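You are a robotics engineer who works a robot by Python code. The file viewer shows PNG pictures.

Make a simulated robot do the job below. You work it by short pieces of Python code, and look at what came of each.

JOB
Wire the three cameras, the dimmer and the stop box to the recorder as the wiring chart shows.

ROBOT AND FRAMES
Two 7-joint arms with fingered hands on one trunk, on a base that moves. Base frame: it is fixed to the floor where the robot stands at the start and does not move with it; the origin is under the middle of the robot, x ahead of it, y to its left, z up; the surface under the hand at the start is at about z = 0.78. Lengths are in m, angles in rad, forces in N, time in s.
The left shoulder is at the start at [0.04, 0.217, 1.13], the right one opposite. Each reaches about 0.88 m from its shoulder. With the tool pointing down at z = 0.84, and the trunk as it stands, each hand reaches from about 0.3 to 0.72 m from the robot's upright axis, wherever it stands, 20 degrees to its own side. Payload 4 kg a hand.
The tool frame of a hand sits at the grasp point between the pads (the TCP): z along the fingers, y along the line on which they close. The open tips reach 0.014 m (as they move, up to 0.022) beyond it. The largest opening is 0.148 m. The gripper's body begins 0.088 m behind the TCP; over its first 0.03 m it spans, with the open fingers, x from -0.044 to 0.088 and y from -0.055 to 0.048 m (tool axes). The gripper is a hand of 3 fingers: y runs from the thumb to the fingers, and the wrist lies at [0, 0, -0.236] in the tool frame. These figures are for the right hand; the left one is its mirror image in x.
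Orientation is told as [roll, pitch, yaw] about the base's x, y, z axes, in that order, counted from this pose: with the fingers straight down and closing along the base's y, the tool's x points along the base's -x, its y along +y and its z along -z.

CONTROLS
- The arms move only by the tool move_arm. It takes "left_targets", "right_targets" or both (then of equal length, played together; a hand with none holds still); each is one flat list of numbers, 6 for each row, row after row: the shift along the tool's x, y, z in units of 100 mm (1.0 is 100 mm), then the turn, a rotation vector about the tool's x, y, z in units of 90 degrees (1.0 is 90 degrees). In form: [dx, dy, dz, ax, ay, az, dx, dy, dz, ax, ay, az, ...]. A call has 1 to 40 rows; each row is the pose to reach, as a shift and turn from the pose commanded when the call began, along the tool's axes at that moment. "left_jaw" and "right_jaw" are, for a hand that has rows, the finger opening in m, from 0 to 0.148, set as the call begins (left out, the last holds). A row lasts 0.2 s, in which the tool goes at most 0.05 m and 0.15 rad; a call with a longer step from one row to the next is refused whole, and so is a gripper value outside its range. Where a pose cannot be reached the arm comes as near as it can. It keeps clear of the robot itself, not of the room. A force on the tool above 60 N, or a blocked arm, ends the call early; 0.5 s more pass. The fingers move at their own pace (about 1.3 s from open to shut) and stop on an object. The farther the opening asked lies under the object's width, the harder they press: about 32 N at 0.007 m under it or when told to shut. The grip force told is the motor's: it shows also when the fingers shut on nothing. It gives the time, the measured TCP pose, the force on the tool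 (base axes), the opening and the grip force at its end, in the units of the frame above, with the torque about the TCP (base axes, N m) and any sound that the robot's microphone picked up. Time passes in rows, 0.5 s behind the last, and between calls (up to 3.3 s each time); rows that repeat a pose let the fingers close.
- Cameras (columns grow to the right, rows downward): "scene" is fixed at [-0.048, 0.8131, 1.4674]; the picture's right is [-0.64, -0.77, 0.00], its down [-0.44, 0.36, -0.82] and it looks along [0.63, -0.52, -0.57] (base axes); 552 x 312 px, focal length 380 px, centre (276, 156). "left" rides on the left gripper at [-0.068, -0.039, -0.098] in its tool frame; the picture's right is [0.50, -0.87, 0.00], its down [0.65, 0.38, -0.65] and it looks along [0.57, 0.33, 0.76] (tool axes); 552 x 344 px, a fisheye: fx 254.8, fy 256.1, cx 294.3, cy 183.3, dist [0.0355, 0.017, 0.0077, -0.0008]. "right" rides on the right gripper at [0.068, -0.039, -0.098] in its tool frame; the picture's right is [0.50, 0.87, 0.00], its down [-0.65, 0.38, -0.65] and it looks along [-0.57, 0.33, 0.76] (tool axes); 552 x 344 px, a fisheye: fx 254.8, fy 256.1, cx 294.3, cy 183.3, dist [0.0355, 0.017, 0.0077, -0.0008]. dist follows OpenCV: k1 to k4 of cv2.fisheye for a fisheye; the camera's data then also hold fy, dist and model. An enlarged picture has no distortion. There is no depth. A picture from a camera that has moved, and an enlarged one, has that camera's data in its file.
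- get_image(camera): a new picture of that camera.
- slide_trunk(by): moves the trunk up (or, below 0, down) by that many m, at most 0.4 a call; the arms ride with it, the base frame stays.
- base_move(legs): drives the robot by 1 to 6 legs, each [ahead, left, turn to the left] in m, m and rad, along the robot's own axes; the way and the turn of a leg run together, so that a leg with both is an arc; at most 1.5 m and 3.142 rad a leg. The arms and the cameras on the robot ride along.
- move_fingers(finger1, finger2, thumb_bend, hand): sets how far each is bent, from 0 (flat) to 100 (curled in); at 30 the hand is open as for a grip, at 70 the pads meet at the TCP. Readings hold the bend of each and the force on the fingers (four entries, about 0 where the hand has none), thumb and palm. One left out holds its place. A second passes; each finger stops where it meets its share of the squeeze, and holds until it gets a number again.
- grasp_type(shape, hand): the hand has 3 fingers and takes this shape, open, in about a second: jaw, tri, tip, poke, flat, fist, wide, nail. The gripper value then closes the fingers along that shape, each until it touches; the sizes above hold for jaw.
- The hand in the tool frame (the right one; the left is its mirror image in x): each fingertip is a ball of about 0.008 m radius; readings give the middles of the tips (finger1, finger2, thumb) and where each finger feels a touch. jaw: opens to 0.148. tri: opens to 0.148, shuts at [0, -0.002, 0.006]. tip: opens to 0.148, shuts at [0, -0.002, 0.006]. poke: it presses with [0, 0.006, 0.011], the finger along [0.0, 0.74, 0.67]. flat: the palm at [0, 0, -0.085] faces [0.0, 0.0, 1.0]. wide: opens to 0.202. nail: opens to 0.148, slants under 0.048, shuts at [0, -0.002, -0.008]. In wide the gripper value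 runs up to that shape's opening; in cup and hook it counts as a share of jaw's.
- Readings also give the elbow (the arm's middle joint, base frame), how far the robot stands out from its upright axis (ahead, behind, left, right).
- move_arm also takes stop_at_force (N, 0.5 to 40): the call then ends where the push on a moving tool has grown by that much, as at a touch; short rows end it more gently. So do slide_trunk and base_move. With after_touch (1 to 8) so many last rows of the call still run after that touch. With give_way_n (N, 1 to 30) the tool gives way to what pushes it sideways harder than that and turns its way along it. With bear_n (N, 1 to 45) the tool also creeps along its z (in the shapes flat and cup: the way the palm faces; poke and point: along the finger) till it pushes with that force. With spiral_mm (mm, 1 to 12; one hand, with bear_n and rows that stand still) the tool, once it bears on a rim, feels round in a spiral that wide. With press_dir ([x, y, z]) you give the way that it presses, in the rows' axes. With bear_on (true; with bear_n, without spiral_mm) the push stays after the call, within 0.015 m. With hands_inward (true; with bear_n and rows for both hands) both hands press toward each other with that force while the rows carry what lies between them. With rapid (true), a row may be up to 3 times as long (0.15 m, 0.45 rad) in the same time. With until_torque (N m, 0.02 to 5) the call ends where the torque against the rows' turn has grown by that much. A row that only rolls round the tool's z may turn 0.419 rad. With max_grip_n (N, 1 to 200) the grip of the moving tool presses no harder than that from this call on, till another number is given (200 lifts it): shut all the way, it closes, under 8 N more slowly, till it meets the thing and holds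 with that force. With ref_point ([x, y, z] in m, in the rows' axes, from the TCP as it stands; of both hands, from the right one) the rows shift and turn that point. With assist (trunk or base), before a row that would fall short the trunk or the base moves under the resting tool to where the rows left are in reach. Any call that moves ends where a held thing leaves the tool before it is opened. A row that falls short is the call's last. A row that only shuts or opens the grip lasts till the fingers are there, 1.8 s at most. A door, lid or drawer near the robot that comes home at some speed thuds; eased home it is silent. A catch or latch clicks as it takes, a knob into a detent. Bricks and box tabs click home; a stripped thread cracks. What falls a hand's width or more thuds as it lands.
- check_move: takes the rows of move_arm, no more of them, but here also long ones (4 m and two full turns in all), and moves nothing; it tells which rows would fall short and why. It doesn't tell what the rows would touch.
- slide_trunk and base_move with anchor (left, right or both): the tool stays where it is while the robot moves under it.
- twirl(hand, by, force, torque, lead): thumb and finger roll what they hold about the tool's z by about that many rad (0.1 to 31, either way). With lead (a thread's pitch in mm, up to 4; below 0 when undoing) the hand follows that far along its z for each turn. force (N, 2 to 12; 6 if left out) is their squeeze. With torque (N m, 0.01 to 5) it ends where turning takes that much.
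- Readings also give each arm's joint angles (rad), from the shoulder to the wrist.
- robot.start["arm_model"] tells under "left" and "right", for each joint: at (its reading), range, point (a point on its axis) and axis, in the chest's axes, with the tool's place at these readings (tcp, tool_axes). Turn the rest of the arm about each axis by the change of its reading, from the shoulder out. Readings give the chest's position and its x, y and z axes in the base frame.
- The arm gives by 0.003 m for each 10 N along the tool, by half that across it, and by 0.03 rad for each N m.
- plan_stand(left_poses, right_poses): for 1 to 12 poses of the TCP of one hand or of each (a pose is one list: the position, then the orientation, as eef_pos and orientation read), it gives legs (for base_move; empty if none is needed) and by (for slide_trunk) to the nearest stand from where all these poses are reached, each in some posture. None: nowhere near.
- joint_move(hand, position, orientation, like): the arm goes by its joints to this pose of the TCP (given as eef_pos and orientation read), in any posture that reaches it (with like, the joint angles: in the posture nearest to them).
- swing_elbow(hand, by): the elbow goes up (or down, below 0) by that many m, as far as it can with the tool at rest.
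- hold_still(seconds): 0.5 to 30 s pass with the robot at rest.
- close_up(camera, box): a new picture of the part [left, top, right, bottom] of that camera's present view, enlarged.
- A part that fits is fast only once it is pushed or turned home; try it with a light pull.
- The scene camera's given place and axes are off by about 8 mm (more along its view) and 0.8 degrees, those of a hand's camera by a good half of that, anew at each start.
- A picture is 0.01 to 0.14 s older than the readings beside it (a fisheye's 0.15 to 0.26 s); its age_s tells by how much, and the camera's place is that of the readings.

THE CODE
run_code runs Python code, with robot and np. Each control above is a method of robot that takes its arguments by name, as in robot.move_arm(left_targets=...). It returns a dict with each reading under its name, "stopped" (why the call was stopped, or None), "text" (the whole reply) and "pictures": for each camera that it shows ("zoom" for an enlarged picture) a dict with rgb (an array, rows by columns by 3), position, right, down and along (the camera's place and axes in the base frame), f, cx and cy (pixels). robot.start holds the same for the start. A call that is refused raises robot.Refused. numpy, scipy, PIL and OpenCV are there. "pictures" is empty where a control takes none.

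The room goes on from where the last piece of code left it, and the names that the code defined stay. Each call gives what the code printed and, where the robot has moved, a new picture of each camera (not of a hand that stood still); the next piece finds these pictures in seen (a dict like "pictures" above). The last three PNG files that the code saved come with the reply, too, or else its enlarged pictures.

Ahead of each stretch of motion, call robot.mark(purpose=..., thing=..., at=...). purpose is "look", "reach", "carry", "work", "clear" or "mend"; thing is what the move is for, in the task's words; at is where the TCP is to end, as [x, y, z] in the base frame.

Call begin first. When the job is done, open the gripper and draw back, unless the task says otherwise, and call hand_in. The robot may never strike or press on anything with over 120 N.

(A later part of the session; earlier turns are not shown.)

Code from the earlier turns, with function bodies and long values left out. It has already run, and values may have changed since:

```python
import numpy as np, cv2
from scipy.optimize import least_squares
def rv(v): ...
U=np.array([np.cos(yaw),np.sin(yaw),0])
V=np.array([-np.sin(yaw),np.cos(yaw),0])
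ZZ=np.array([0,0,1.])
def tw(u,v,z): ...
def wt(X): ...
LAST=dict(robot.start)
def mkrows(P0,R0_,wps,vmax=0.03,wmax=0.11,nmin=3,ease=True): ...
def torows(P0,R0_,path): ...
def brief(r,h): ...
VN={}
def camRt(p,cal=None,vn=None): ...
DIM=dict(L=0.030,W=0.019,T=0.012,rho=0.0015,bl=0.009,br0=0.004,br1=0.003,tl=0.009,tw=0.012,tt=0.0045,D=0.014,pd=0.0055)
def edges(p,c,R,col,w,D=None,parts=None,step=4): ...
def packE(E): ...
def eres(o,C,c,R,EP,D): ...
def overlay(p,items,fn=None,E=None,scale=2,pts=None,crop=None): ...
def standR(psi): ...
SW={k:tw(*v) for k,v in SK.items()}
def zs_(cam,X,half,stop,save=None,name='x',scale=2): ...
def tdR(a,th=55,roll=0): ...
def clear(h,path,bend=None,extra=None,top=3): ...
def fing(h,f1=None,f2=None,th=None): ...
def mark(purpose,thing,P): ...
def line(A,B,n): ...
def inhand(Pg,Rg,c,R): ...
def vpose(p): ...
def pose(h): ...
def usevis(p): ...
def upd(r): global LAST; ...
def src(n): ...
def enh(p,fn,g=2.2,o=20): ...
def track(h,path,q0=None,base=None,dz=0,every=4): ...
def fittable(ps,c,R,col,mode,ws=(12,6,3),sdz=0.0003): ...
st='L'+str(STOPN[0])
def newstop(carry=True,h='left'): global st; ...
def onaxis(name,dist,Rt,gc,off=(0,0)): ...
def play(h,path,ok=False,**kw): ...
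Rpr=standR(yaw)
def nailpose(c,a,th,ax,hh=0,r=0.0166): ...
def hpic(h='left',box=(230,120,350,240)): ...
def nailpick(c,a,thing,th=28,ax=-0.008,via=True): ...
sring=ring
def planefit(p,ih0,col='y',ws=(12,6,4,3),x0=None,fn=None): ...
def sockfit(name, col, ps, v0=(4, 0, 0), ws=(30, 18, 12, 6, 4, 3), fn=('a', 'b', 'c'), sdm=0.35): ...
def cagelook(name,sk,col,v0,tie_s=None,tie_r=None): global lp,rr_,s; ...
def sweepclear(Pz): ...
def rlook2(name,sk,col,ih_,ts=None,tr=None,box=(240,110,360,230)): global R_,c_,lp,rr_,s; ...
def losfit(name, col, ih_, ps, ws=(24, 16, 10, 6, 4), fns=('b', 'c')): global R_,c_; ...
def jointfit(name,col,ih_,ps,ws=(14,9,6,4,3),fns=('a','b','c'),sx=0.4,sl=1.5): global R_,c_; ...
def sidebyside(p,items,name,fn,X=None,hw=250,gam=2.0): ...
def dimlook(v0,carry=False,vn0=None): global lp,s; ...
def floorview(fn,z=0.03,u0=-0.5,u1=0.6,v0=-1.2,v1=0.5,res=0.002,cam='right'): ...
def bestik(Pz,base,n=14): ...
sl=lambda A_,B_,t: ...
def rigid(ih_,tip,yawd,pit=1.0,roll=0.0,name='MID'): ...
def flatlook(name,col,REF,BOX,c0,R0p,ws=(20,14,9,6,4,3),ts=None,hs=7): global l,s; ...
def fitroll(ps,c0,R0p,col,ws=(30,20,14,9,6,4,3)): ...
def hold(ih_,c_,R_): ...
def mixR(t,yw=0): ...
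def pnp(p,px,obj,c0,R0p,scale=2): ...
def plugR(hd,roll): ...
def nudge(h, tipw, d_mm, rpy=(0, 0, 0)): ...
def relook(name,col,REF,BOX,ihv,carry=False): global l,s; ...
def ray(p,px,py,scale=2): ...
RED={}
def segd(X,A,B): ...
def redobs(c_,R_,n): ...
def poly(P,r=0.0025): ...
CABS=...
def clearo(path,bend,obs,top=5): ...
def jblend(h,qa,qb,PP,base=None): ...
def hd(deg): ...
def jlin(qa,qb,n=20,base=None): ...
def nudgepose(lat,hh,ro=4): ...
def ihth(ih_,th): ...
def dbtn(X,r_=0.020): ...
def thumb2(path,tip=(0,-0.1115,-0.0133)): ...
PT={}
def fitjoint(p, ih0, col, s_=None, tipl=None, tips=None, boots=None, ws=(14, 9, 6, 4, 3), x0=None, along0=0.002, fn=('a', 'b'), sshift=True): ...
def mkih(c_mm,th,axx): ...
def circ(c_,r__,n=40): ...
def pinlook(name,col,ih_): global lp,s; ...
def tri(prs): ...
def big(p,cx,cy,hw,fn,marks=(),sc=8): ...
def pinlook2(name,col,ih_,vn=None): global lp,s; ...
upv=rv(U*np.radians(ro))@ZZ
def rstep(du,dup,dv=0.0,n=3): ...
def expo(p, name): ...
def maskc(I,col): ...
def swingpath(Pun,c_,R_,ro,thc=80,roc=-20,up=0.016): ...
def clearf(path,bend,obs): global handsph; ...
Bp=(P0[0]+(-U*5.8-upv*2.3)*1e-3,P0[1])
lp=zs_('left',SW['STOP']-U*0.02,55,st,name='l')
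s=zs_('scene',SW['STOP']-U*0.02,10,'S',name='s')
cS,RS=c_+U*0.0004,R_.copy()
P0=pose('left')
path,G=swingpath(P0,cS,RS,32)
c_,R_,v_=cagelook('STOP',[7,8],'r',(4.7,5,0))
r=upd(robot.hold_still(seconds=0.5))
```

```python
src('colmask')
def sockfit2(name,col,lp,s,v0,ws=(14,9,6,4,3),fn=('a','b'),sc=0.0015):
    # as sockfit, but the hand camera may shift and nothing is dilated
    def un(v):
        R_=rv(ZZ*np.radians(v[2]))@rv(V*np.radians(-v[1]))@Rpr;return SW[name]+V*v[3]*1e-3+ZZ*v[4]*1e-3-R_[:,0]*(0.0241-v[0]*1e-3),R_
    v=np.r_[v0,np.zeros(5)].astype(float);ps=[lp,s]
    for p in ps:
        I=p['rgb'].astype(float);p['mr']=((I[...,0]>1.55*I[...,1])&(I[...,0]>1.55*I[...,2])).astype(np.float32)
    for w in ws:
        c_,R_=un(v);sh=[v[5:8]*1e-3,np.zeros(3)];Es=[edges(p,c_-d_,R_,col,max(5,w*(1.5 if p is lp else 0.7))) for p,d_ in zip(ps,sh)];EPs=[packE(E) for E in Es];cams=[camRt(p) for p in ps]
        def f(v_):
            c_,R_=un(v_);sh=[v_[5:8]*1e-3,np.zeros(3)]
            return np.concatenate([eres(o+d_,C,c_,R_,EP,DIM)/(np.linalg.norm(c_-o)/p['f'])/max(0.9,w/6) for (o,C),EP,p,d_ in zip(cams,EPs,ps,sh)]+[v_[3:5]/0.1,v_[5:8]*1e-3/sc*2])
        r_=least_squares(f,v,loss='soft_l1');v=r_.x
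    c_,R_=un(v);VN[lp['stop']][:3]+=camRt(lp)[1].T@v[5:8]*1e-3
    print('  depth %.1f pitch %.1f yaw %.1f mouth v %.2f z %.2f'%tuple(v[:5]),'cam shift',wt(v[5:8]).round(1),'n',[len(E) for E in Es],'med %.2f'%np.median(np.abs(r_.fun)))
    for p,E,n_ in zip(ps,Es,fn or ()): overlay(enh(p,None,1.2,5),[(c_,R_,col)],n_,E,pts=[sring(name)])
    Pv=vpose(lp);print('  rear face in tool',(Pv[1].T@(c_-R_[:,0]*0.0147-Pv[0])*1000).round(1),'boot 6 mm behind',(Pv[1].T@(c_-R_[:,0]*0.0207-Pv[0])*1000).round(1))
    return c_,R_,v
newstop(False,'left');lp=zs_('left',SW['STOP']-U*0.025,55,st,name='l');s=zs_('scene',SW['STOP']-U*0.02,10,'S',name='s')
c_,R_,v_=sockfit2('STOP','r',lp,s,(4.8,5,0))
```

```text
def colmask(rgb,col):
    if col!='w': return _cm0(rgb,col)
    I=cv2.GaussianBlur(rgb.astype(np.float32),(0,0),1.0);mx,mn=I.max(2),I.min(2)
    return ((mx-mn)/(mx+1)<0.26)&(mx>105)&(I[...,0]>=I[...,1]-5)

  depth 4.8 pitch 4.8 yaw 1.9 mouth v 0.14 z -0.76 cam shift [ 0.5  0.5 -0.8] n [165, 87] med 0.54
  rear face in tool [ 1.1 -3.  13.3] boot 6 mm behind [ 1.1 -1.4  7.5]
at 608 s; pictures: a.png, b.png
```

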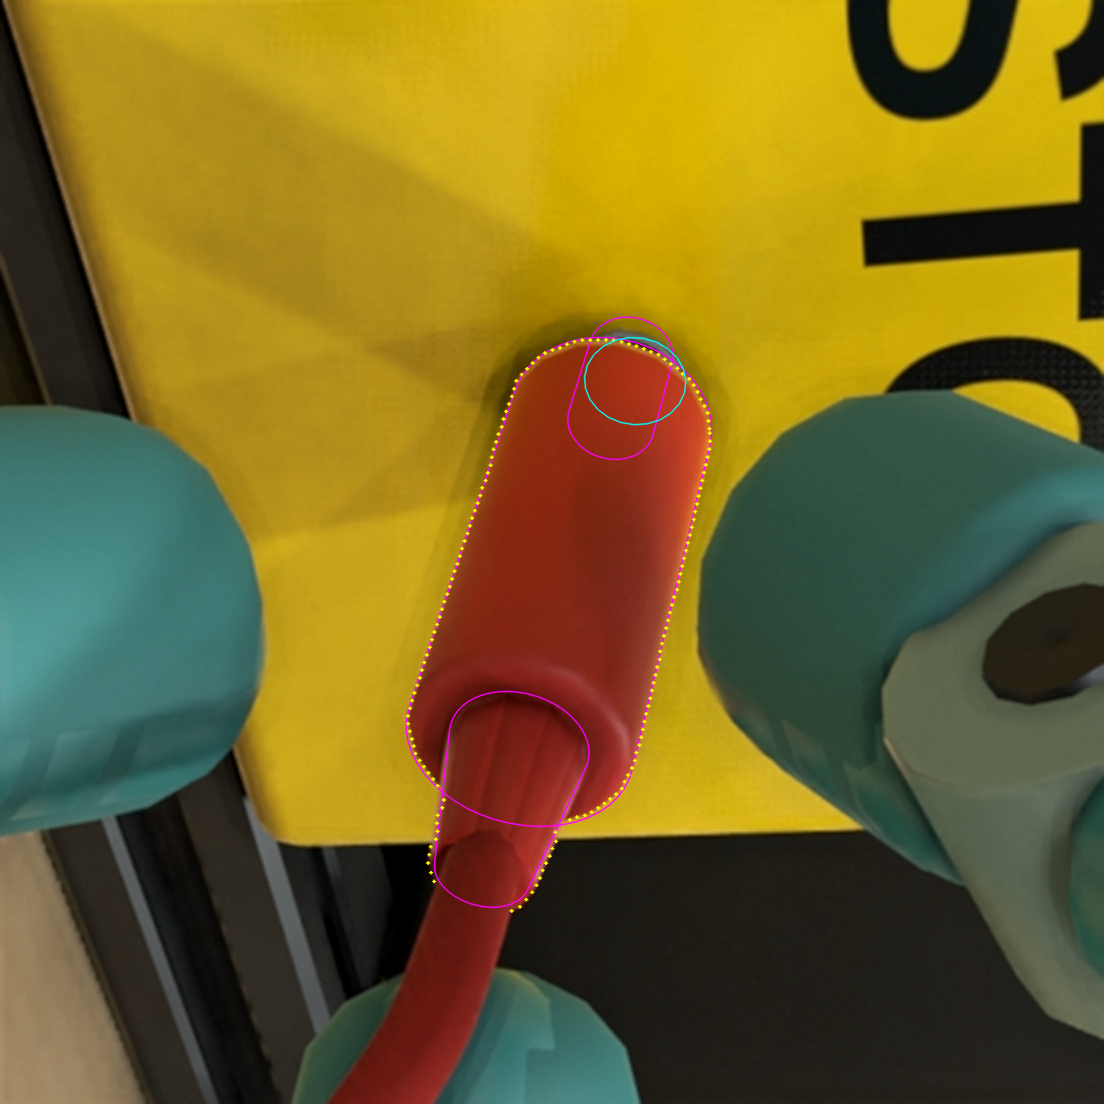

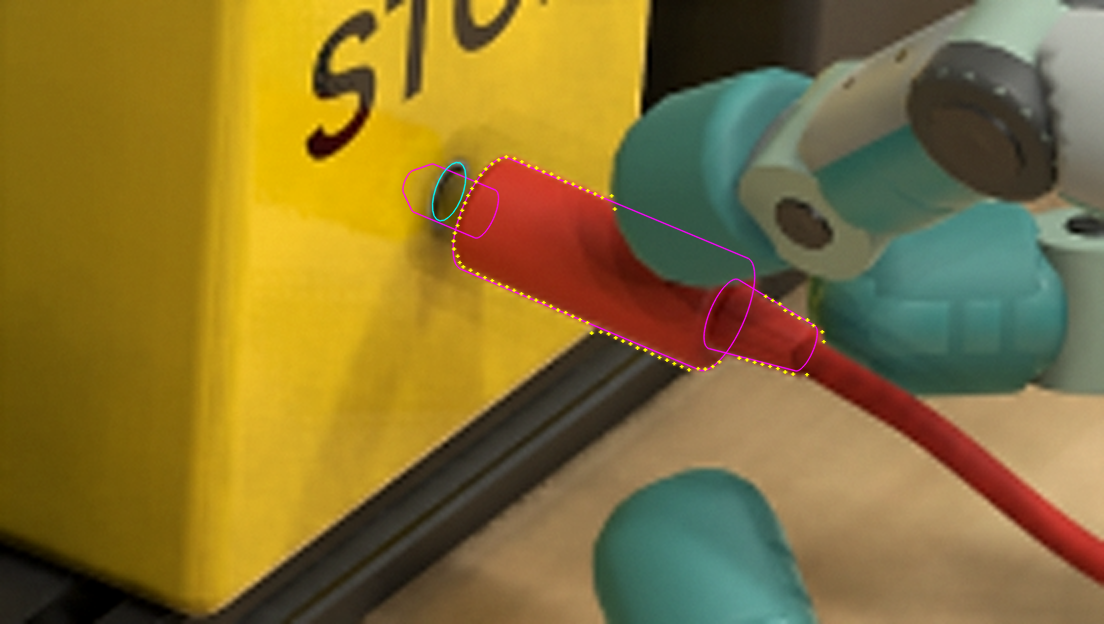

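```python
usevis(lp);P0=pose('left');A=(P0[0]+P0[1]@np.array([1.0,-3.5,-0.6])*1e-3,P0[1])
mark('reach','red plug',A[0])
r=play('left',line(P0,A,2)+[A])
r=fing('left',73,73,73);print(LAST['left_touch'])
newstop(True,'left');lp=zs_('left',SW['STOP']-U*0.025,55,st,name='l');s=zs_('scene',SW['STOP']-U*0.02,10,'S',name='s')
c_,R_,v_=sockfit2('STOP','r',lp,s,v_[:3],ws=(20,14,9,6,4,3))
```

```text
visual-read tcp mm [ 0.5 -0.2 -1. ] [-0.1  -0.    0.08]
t 609.1 stopped None | uvz [ 0.6725 -0.152   0.8341] F(uvz) [-0.3  0.4 -0.1] T [-0.01  0.   -0.02] w 0.0209 gf 0.0
   q [0.628, 1.018, -1.166, 1.888, -0.227, -1.175, -0.695] elb [0.295 0.086 0.96 ] bend [63.0, 63.0, 63.0] ff [0.0, 0.0, 0.0, 0.0, 0.0, 0.0] tips [[-0.0181, 0.0098, 0.0063], [0.0185, 0.0101, 0.0057], [0.0002, -0.0216, 0.0059]]
   > left joints allow a turn about the tool's z of: [3.142, -4.887]
   err mm(uvz) [ 0.1  0.8 -0.3] deg [ 0. -0. -0.] rows 3
t 610.6 stopped None | uvz [ 0.6723 -0.152   0.8345] F(uvz) [-0.7 -0.2  0.5] T [-0.04 -0.05 -0.01] w 0.0002 gf 9.3
   q [0.628, 1.018, -1.166, 1.888, -0.227, -1.173, -0.693] elb [0.29  0.085 0.958] bend [70.0, 69.0, 72.0] ff [4.9, 7.4, 0.0, 0.0, 6.1, 0.0] tips [[-0.0081, 0.0059, 0.005], [0.0092, 0.0056, 0.0068], [0.0, -0.0046, 0.0045]]
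[[-0.0026, 0.0051, 0.0056], [0.0048, 0.004, 0.0058], [0.0011, 0.0003, 0.0059]]
  depth 4.9 pitch 5.6 yaw 2.9 mouth v 0.21 z -0.80 cam shift [-0.1 -2.4 -1.2] n [81, 73] med 0.27
  rear face in tool [ 0.2  1.6 14.1] boot 6 mm behind [0.3 3.3 8.3]
at 611 s; pictures: scene, left, a.png, b.png
```

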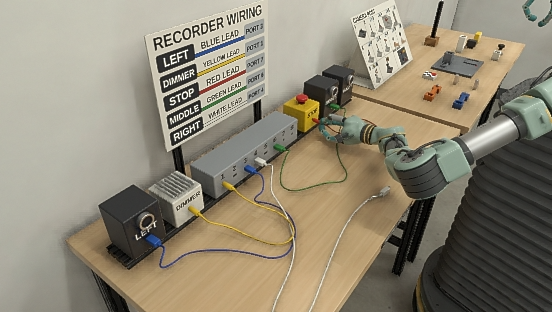

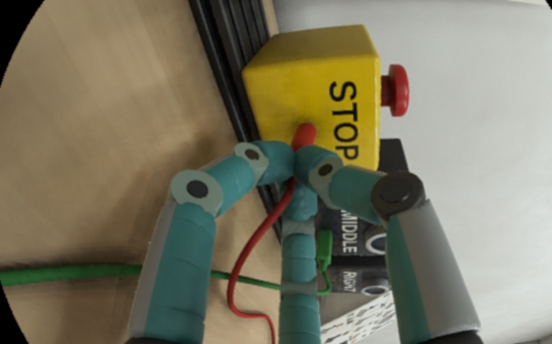

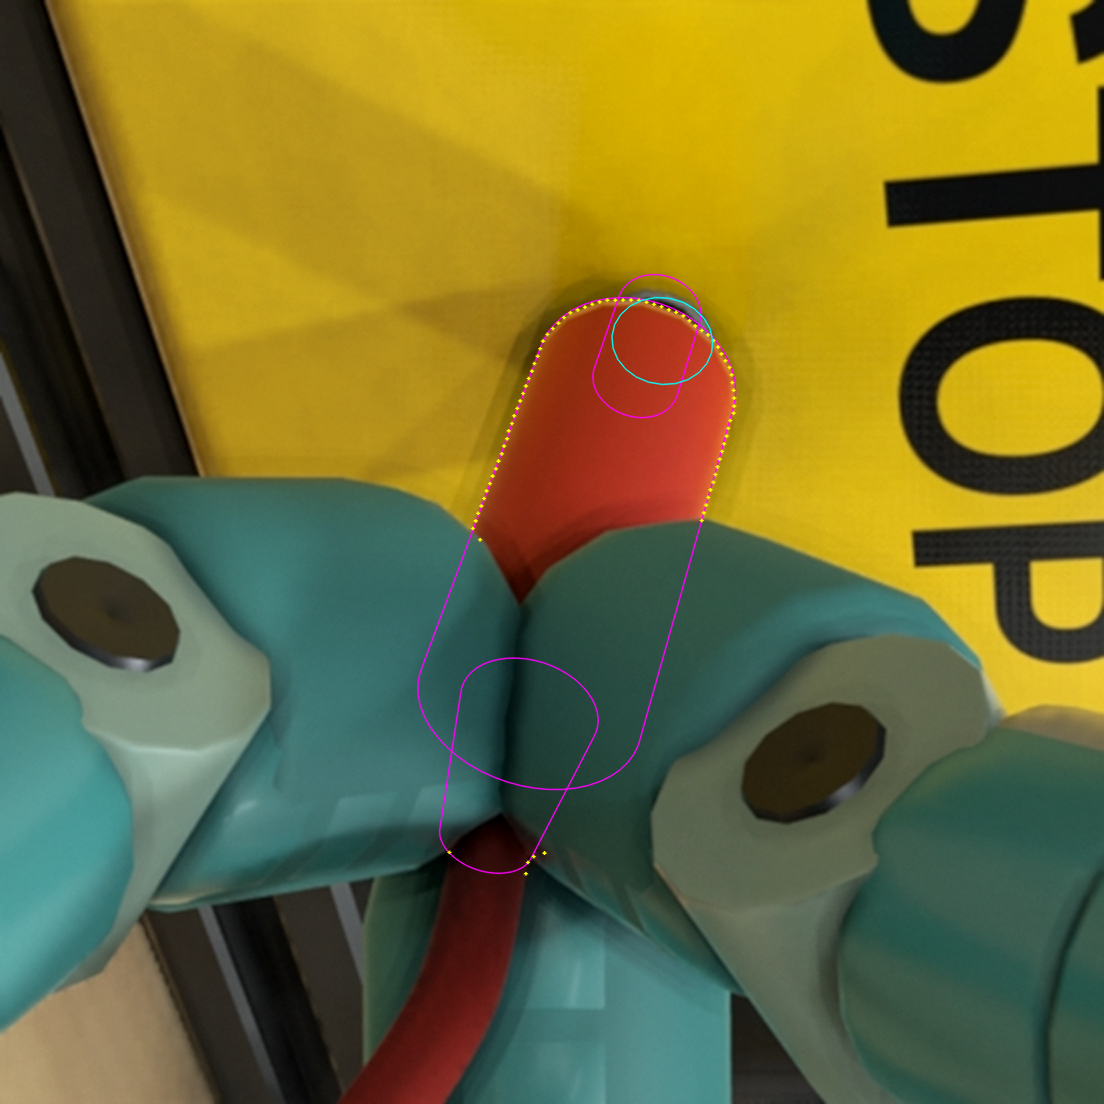

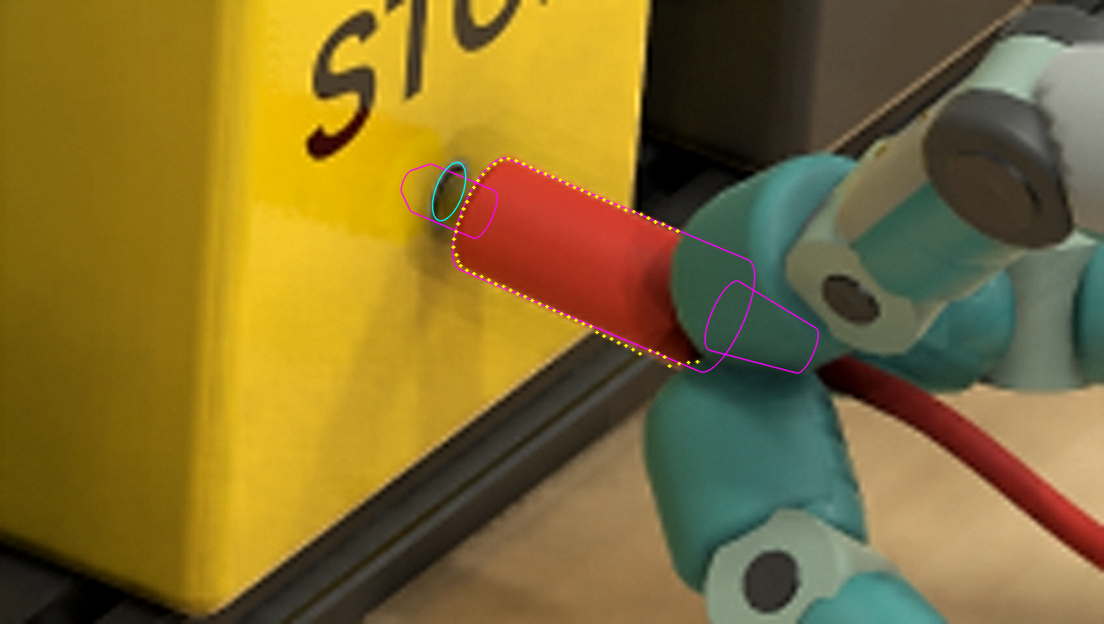

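```python
usevis(lp);P0=pose('left');gc=np.array([0,0.0025,0.0125]);Rt=P0[1]
print('ring off',(wt(P0[0]+Rt@gc-SW['STOP'])*1000).round(1))
d0=(SW['STOP']-(P0[0]+Rt@gc))@U
Bp=onaxis('STOP',d0-0.002,Rt,gc,(0,-0.0005));Cp=onaxis('STOP',d0-0.0155,Rt,gc,(0,0))
mark('work','red plug',Bp[0]+U*0.005)
r=play('left',line(P0,Bp,2)+line(Bp,Cp,6));print(LAST['left_touch'])
newstop(True,'left');lp=zs_('left',SW['STOP']-U*0.02,55,st,name='l');s=zs_('scene',SW['STOP']-U*0.02,10,'S',name='s')
c_,R_,v_=sockfit2('STOP','r',lp,s,(8.5,1,0),ws=(30,20,14,9,6,4,3))
```

```text
visual-read tcp mm [ 0.8 -1.  -0.7] [-0.07 -0.04 -0.14]
ring off [-35.4  -1.5  -4.8]
t 612.7 stopped None | uvz [ 0.6812 -0.1513  0.8377] F(uvz) [-16.1   0.4  -0.9] T [0.02 0.12 0.  ] w 0.0002 gf 14.4
   q [0.656, 1.012, -1.168, 1.864, -0.201, -1.141, -0.721] elb [0.297 0.084 0.963] bend [70.0, 70.0, 68.0] ff [13.6, 12.2, 0.1, 0.0, 3.0, 0.1] tips [[-0.0098, 0.0012, 0.0051], [0.0086, 0.0031, 0.0048], [0.0002, -0.0059, 0.0008]]
   > left joints allow a turn about the tool's z of: [3.142, -4.712]
   > heard: snap
   err mm(uvz) [-6.6 -0.8 -1.6] deg [-0.61 -0.06  0.05] rows 8
[[-0.0054, 0.0035, 0.0124], [0.0049, 0.0026, 0.0092], [0.0002, -0.0003, 0.002]]
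  depth 9.9 pitch 2.0 yaw 2.2 mouth v 0.05 z -0.34 cam shift [0.8 1.5 1.3] n [76, 66] med 0.48
  rear face in tool [-0.9  3.4  9.4] boot 6 mm behind [-0.7  4.8  3.6]
at 613 s; pictures: scene, left, a.png, b.png
```

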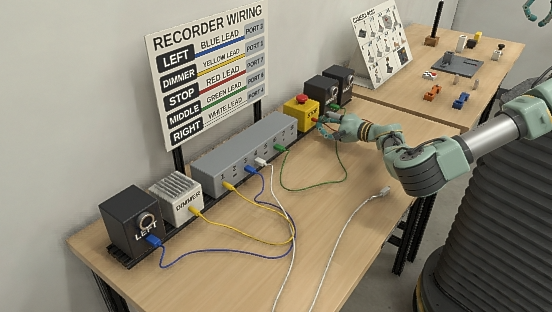

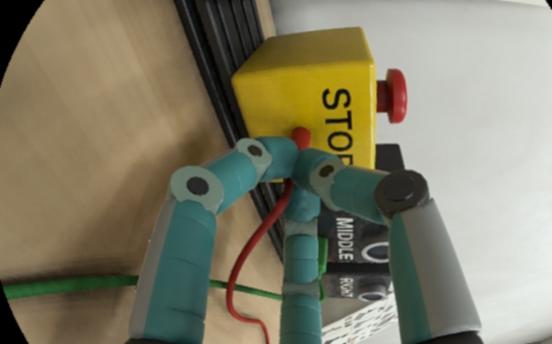

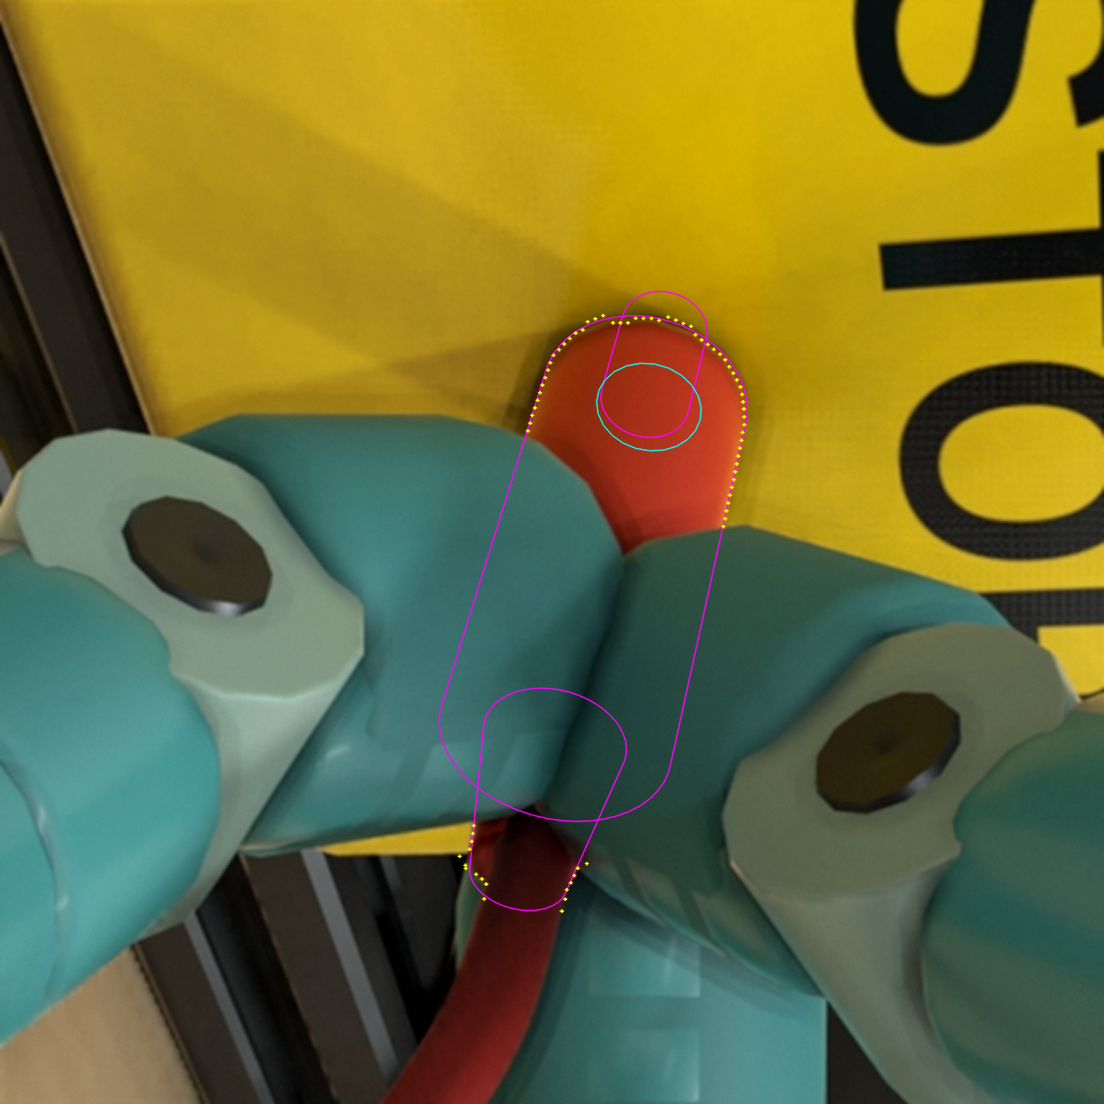

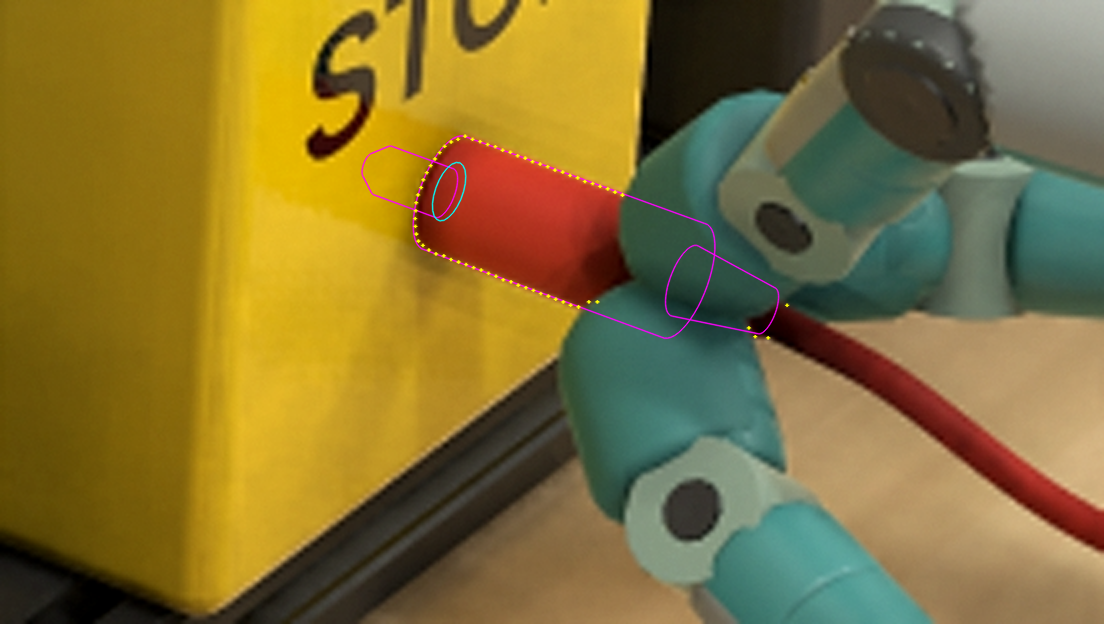

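```python
cS,RS=c_.copy(),R_.copy()
c,R=RED['r2'];c=c+tw(0.0007,-0.003,0);a=R[:,0]
Pk=nailpose(c,a,26,-0.002);H1=(Pk[0]+ZZ*0.034,Pk[1])
Pv=vpose(lp);Pun=(Pv[0]-U*0.002,Pv[1])
CABS['r1cab']=poly([(0.681,-0.153,0.834),(0.659,-0.148,0.826),(0.638,-0.155,0.810),(0.622,-0.175,0.80),(0.613,-0.2,0.793),(0.63,-0.26,0.782)])
obs={**redobs(cS,RS,'r1'),'g':CABS['gcab'],'rc':CABS['r1cab'],**redobs(c,R,'r2')}
W0=(Pun[0]-U*0.02+ZZ*0.008,tdR(U,77,-18))
for nm,via in dict(A=[(tw(0.625,-0.15,0.872),tdR(hd(0),58,-12)),(tw(0.575,-0.155,0.88),tdR(hd(25),34,-6)),(tw(0.515,-0.172,0.865),tdR(hd(80),27,-4))],
                   B=[(tw(0.625,-0.15,0.872),tdR(hd(-8),55,-15)),(tw(0.575,-0.155,0.88),tdR(hd(10),30,-15)),(tw(0.515,-0.172,0.865),tdR(hd(70),25,-10))]).items():
    path=mkrows(*Pun,[W0]+via+[H1],wmax=0.125);PT[nm]=path;print(nm,len(path));track('left',path,every=4)
    print(robot.check_move(left_targets=torows(*Pun,path))['text'][:200])
clearo(path,[62,62,62],obs);clear('left',path,[62,62,62])
```

```text
A 26
    3 [ 0.8   1.16 -1.22  2.12  0.31 -1.21 -1.05] elb [0.29 0.12 1.02] m 0.40 dq 0.24
    7 [ 1.09  1.1  -1.24  2.19  1.19 -1.78 -0.95] elb [0.33 0.09 1.05] m 0.32 dq 0.21
    11 [ 1.32  0.95 -1.42  2.14  1.7  -2.24 -0.32] elb [0.38 0.05 1.08] m 0.38 dq 0.18
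    15 [ 1.51  0.82 -1.68  2.03  2.03 -2.34  0.34] elb [0.41 0.01 1.11] m 0.48 dq 0.14
    19 [ 1.6   0.74 -1.82  1.9   2.24 -2.25  0.72] elb [ 0.42 -0.02  1.13] m 0.61 dq 0.08
    23 [ 1.57  0.71 -1.88  1.78  2.34 -2.12  0.98] elb [ 0.43 -0.03  1.12] m 0.52 dq 0.05
    25 [ 1.56  0.71 -1.89  1.76  2.36 -2.08  1.03] elb [ 0.43 -0.03  1.12] m 0.50 dq 0.02
every row is in reach
left fingertips at the last pose, as now bent (base frame): [[0.499, -0.077, 0.815], [0.513, -0.064, 0.814], [0.503, -0.067, 0.821]]
B 28
    3 [ 0.8   1.19 -1.24  2.08  0.2  -1.06 -1.06] elb [0.29 0.12 1.02] m 0.44 dq 0.17
    7 [ 1.13  1.26 -1.32  2.13  1.11 -1.19 -1.4 ] elb [0.3  0.13 1.08] m 0.38 dq 0.24
    11 [ 1.3   1.14 -1.4   2.19  1.47 -1.71 -0.85] elb [0.34 0.1  1.09] m 0.32 dq 0.19
    15 [ 1.46  0.96 -1.61  2.2   1.73 -2.12  0.02] elb [0.38 0.05 1.1 ] m 0.32 dq 0.21
    19 [ 1.59  0.81 -1.81  2.07  2.02 -2.19  0.57] elb [0.41 0.   1.13] m 0.44 dq 0.10
    23 [ 1.62  0.73 -1.9   1.89  2.23 -2.1   0.86] elb [ 0.42 -0.02  1.14] m 0.62 dq 0.06
    27 [ 1.59  0.71 -1.94  1.76  2.35 -2.03  1.  ] elb [ 0.43 -0.03  1.13] m 0.51 dq 0.01
every row is in reach
left fingertips at the last pose, as now bent (base frame): [[0.499, -0.077, 0.815], [0.513, -0.064, 0.814], [0.503, -0.067, 0.821]]
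   things mm: [('rc', 0.3, 'f1ball', 1), ('r1ends', 8.3, 'f1ball', 0), ('r1', 10.8, 'f1ball', 0), ('g', 15.9, 'f1prox', 0), ('r2', 16.3, 'f2ball', 27)]
   clearance mm: [('table', np.float64(20.5), 'f1tip', 27), ('stop', np.float64(27.4), 'thtip', 0), ('rail', np.float64(44.1), 'f1tip', 0)]
at 613 s; pictures: scene
```

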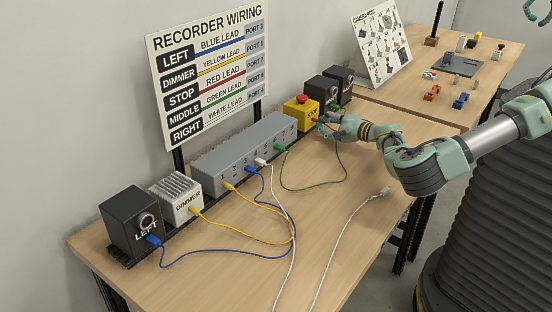

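```python
P0=pose('left');Bp=(P0[0]+tw(-0.0085,0,-0.001),P0[1])
mark('clear','red plug',Bp[0])
r=play('left',line(P0,Bp,2))
r=fing('left',62,62,62)
Pun=pose('left');print(wt(Pun[0]))
W0=(Pun[0]-U*0.017+ZZ*0.012,tdR(U,77,-18))
via=[(tw(0.625,-0.15,0.874),tdR(hd(0),58,-12)),(tw(0.575,-0.155,0.88),tdR(hd(25),34,-6)),(tw(0.515,-0.172,0.865),tdR(hd(80),27,-4))]
p1=mkrows(*Pun,[W0,via[0]],wmax=0.11,vmax=0.02);clearo(p1,[62,62,62],obs,top=3)
mark('clear','red plug',via[0][0])
r=play('left',p1)
mark('reach','red plug',H1[0])
r=play('left',mkrows(*via[0],via[1:]+[H1],wmax=0.125)+[H1]*2,left_jaw=0.0215,max_grip_n=200)
newstop(False,'left');lw=zs_('left',c,50,st,name='l')
c,R,Es=fittable([lw],c,R,'r','round',ws=(50,30,20,12,6,3));overlay(enh(lw,None,1.3,5),[(c,R,'r')],'a',Es[0])
s=zs_('scene',SW['STOP']-U*0.02,10,'S',name='s');overlay(s,[(cS,RS,'r')],'b')
```

```text
t 613.5 stopped None | uvz [ 0.68   -0.1512  0.8383] F(uvz) [-5.1  0.6  2.2] T [-0.01  0.03 -0.03] w 0.0002 gf 10.5
   q [0.646, 1.016, -1.162, 1.873, -0.215, -1.15, -0.71] elb [0.296 0.085 0.96 ] bend [69.0, 69.0, 73.0] ff [6.1, 6.9, 0.0, 0.0, 8.3, 0.0] tips [[-0.01, 0.0021, 0.0061], [0.0088, 0.0037, 0.0055], [-0.0004, -0.002, 0.0024]]
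   > left joints allow a turn about the tool's z of: [3.142, -4.712]
   err mm(uvz) [7.3 0.1 1.6] deg [ 0.44  0.07 -0.1 ] rows 2
t 614.4 stopped None | uvz [ 0.6811 -0.1516  0.8378] F(uvz) [ 0.5 -0.4 -0.1] T [-0.   -0.01 -0.02] w 0.0242 gf 0.2
   q [0.646, 1.014, -1.161, 1.869, -0.218, -1.15, -0.709] elb [0.296 0.085 0.96 ] bend [62.0, 62.0, 61.0] ff [0.0, 0.0, 0.0, 0.0, 0.0, 0.0] tips [[-0.0205, 0.0112, 0.0063], [0.0205, 0.0107, 0.0047], [0.0005, -0.0222, 0.0061]]
[ 0.6801 -0.1515  0.8375]
   things mm: [('rc', 5.0, 'f1ball', 1), ('r1ends', 8.9, 'f1ball', 0), ('r1', 11.4, 'f1ball', 0)]
t 616.0 stopped None | uvz [ 0.6271 -0.1496  0.8751] F(uvz) [-1.  -0.1 -0.4] T [0.02 0.04 0.01] w 0.0242 gf 0.1
   q [0.885, 1.201, -1.194, 2.173, 0.583, -1.276, -1.176] elb [0.294 0.121 1.036] bend [62.0, 62.0, 63.0] ff [0.0, 0.0, 0.0, 0.0, 0.0, 0.0] tips [[-0.0205, 0.0112, 0.0063], [0.0201, 0.0104, 0.0066], [0.0005, -0.0222, 0.0061]]
   > left joints allow a turn about the tool's z of: [2.094, -5.585]
   err mm(uvz) [1.  0.5 0.8] deg [-0.29 -0.24 -0.1 ] rows 5
t 620.8 stopped None | uvz [ 0.4671 -0.1898  0.8188] F(uvz) [ 0.3 -0.5 -0.6] T [0.04 0.   0.02] w 0.0206 gf 0.1
   q [1.567, 0.731, -1.864, 1.789, 2.375, -2.112, 1.066] elb [ 0.422 -0.021  1.114] bend [70.0, 70.0, 57.0] ff [0.1, 0.1, 0.0, 0.0, 0.1, 0.0] tips [[-0.0159, 0.0091, -0.0081], [0.0153, 0.0087, -0.0072], [0.0008, -0.0186, -0.0082]]
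   > left joints allow a turn about the tool's z of: [4.538, -2.269]
   err mm(uvz) [-0.6 -2.3 -0.4] deg [-0.05  0.11 -0.03] rows 24
  table fit uvz [ 0.4701 -0.1935  0.7852] yaw 122.7 dz -0.0 n [72] med 0.82
at 621 s; pictures: scene, left, a.png, b.png
```

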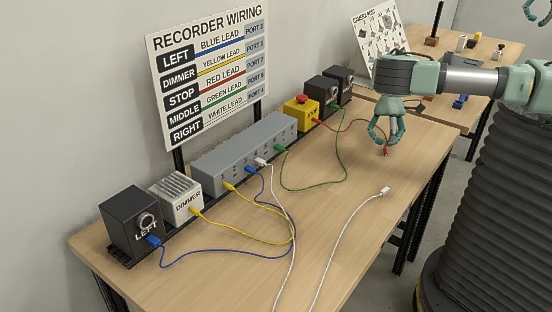

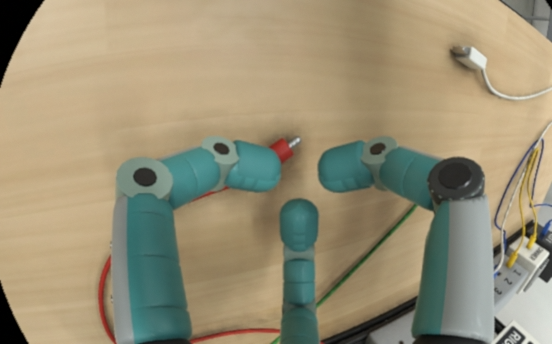

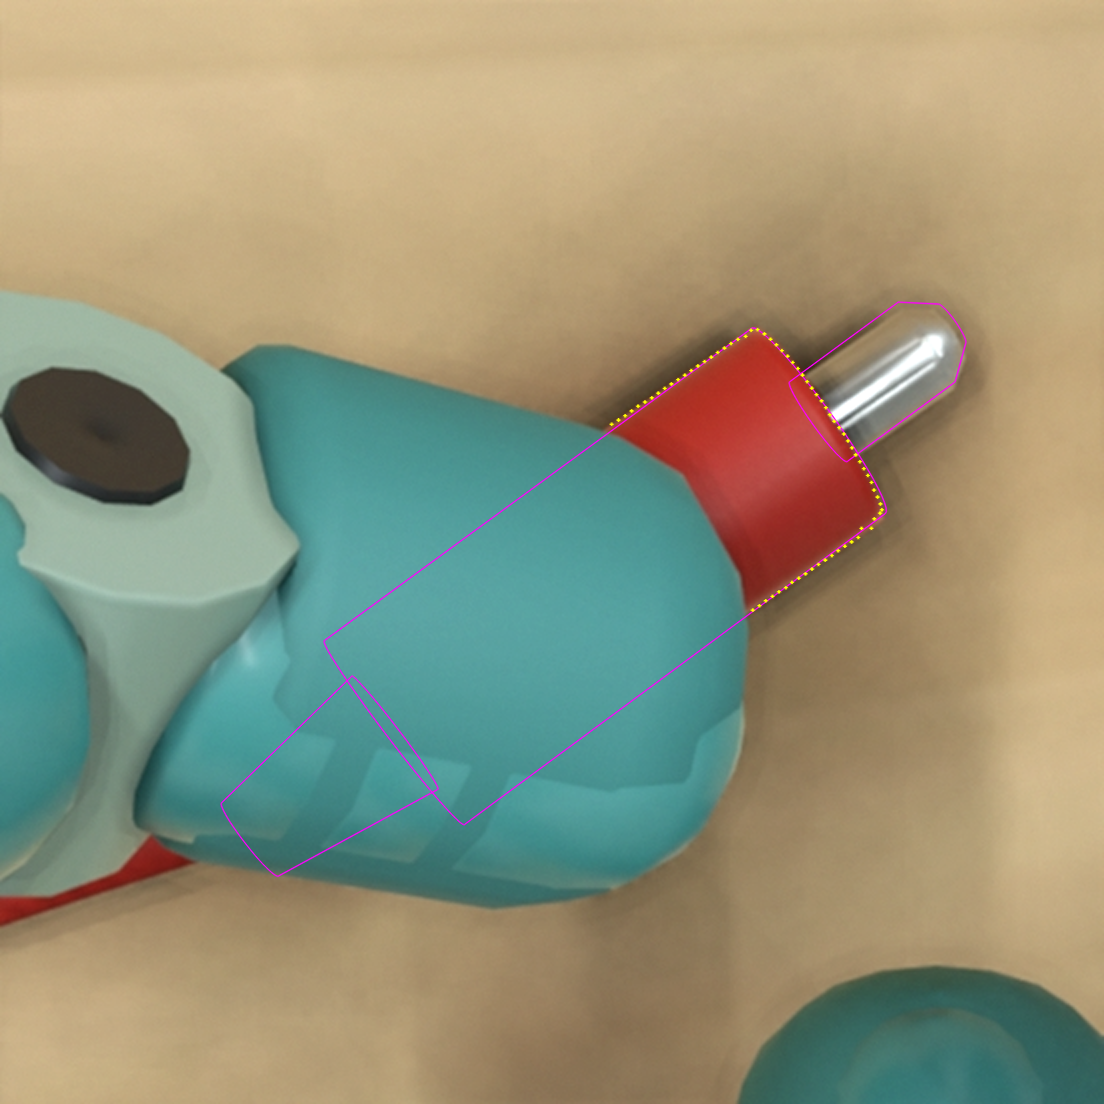

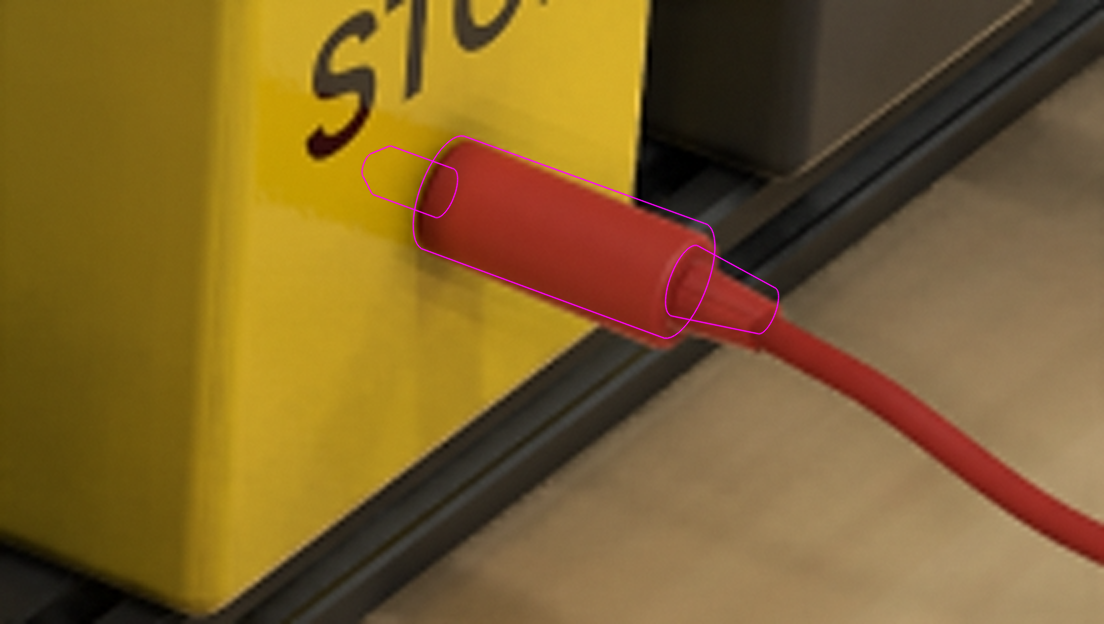

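```python
s=zs_('scene',c,10,'S',name='s');c_,R_,Es=fittable([s],c+tw(0,0.003,0),R,'r','round',ws=(20,12,6,3))
hdg=np.arctan2(R_[1,0],R_[0,0]);nose=c+R[:,0]*0.013;R=standR(hdg);a=R[:,0];c=nose-a*0.013;print(wt(c))
usevis(lw)
path=nailpick(c,a,'',th=26,ax=-0.003)
mark('reach','red plug',path[-4][0])
r=play('left',path,ok=True,stop_at_force=2.5)
newstop(True,'left');lp=hpic(box=(240,110,360,230));Pv=vpose(lp)
ih0=inhand(*Pv,c,R);print((ih0[0]*1000).round(1),ih0[1][:,0].round(3))
ihp=planefit(lp,ih0,'r',ws=(24,12,6,4,3),fn='a');print(LAST['left_touch'])
```

```text
table fit uvz [ 0.4695 -0.1907  0.7852] yaw 120.4 dz 0.0 n [154] med 0.34
[ 0.4697 -0.1937  0.7852]
  visual-read tcp mm [ 0.9  1.7 -0.1] [-0.02  0.04 -0.08]
t 624.4 stopped stopped in row 15 (left hand): the force on the tool changed by as much as was asked; the commanded pose now lies on the row's line, as far along as the tool got | uvz [ 0.4657 -0.1888  0.786 ] F(uvz) [0.1 0.9 1.2] T [-0.03 -0.01 -0.01] w 0.0214 gf 0.1
   q [1.482, 0.716, -1.85, 1.784, 2.267, -2.087, 0.998] elb [ 0.426 -0.026  1.09 ] bend [70.0, 70.0, 57.0] ff [1.1, 1.1, 0.0, 0.0, 0.0, 0.0] tips [[-0.0159, 0.0091, -0.0081], [0.0153, 0.0087, -0.0072], [0.0008, -0.0186, -0.0082]]
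   > left joints allow a turn about the tool's z of: [4.538, -2.443]
   > stopped in row 15 (left hand): the force on the tool changed by as much as was asked; the commanded pose now lies on the row's line, as far along as the tool got
   err mm(uvz) [0.3 1.  4.8] deg [-0.01  0.05 -0.07] rows 15
[ 0.5  7.2 -4.3] [ 0.001 -0.898  0.44 ]
  theta_rel 25.5  ref along -1.34 up 0.54  n 207 med 0.27 dil -1.5
[[-0.016, 0.0157, -0.0014], [0.0162, 0.0155, -0.0016], None]
at 624 s; pictures: scene, left, a.png
```

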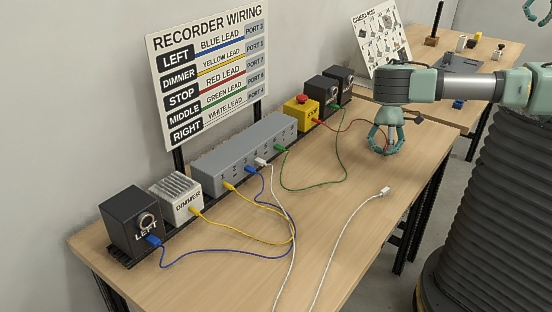

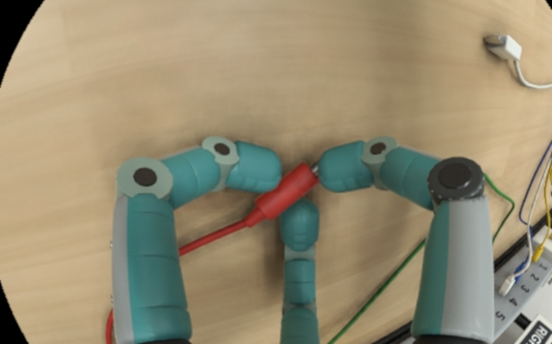

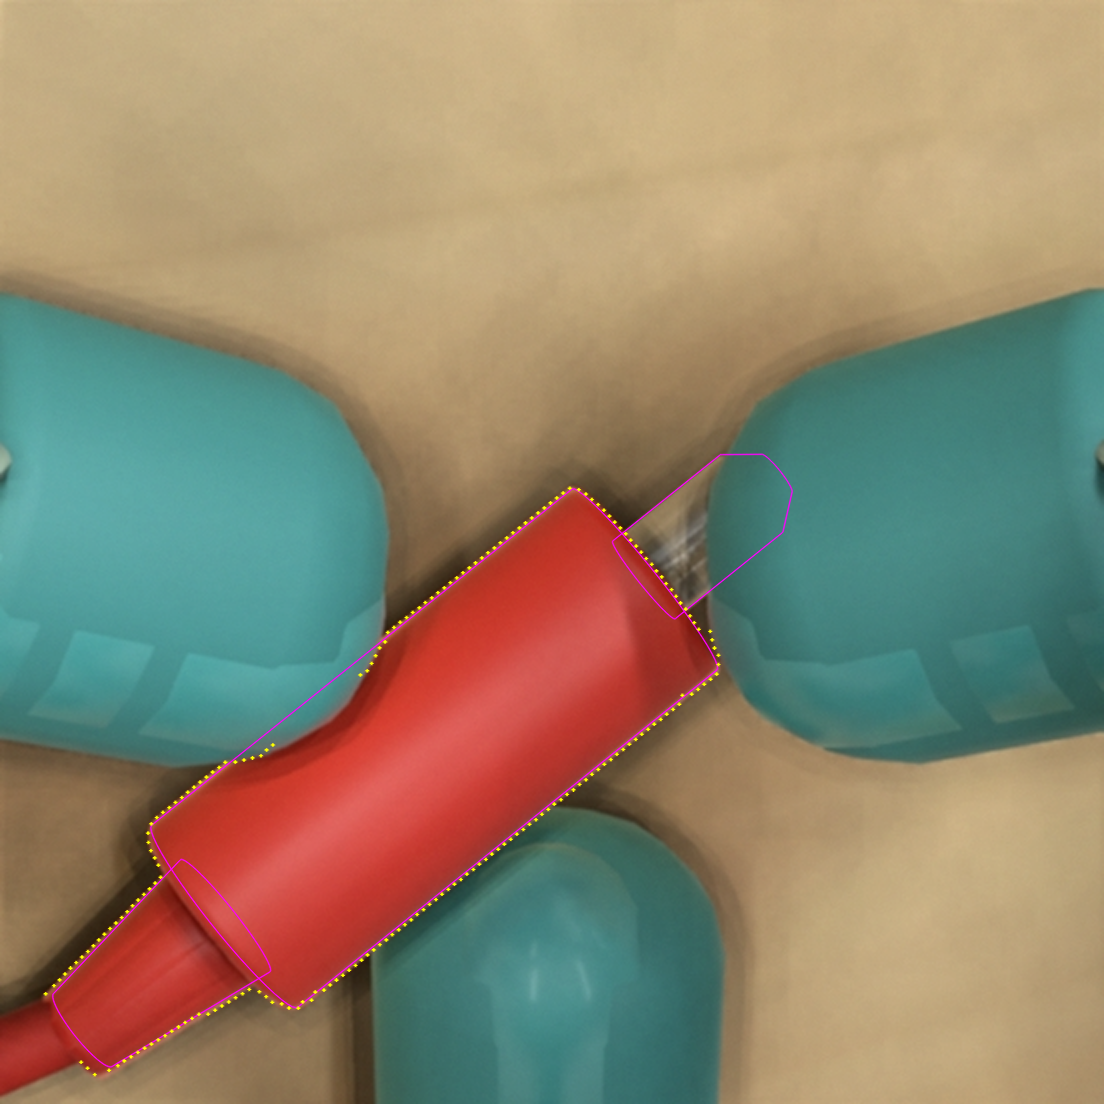

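```python
P0=pose('left');D_=(P0[0]-ZZ*0.002-a*0.0012,P0[1])
mark('reach','red plug',D_[0])
r=play('left',[D_]*7,left_jaw=0.0,max_grip_n=5);print(LAST['left_touch'])
newstop(True,'left');lp=hpic(box=(240,110,360,230));ihp=planefit(lp,ihp,'r',ws=(24,12,6,4,3),fn='a',x0=np.mean([t_[0] for t_ in LAST['left_fingertips'][:2]]))
ff=LAST['left_finger forces']
if min(ff[0],ff[1],ff[4])>1.5:
    P0=pose('left');L_=(P0[0]+ZZ*0.017,P0[1])
    mark('carry','red plug',L_[0])
    r=play('left',[P0]+line(P0,L_,5)+[L_],left_jaw=0.0,max_grip_n=22);print(LAST['left_touch'])
    newstop(True,'left');lp=hpic(box=(240,110,360,230));ihp=planefit(lp,ihth(ihp,35),'r',ws=(40,24,12,6,4,3),fn='b',x0=np.mean([t_[0] for t_ in LAST['left_fingertips'][:2]]))
```

```text
t 625.8 stopped None | uvz [ 0.4666 -0.1884  0.7845] F(uvz) [-0.6  2.7  4.5] T [ 0.01 -0.01 -0.02] w 0.0144 gf 5.7
   q [1.478, 0.712, -1.85, 1.778, 2.264, -2.087, 0.995] elb [ 0.425 -0.024  1.089] bend [72.0, 72.0, 59.0] ff [2.8, 3.0, 0.0, 0.0, 5.7, 0.0] tips [[-0.0116, 0.0055, -0.0088], [0.0118, 0.0071, -0.0086], [0.0002, -0.0149, -0.0092]]
   > left joints allow a turn about the tool's z of: [4.538, -2.443]
   err mm(uvz) [0.3 1.4 0.5] deg [ 0.06  0.1  -0.05] rows 7
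[[-0.0059, 0.0075, -0.007], [0.0062, 0.0071, -0.0073], [0.0001, -0.0087, -0.0049]]
  theta_rel 24.2  ref along -1.01 up 0.12  n 159 med 0.65 dil -1.5
t 627.8 stopped None | uvz [ 0.4666 -0.1877  0.7996] F(uvz) [ 0.1 -0.4  0.9] T [-0.06 -0.02 -0.01] w 0.0121 gf 16.9
   q [1.522, 0.717, -1.862, 1.796, 2.306, -2.101, 1.009] elb [ 0.429 -0.027  1.101] bend [73.0, 72.0, 60.0] ff [11.1, 10.9, 0.0, 0.1, 9.9, 0.1] tips [[-0.0116, 0.0055, -0.0088], [0.0118, 0.0063, -0.0094], [0.0, -0.0129, -0.0096]]
   > left joints allow a turn about the tool's z of: [4.538, -2.443]
   err mm(uvz) [-0.1  0.6 -1.9] deg [ 0.   -0.1   0.05] rows 7
[[-0.0046, 0.0075, -0.0038], [0.0056, 0.0069, -0.0042], [0.0007, -0.0081, -0.0033]]
  theta_rel 33.6  ref along -0.15 up -0.45  n 146 med 0.59 dil -1.1
at 628 s; pictures: scene, left, a.png, b.png
```

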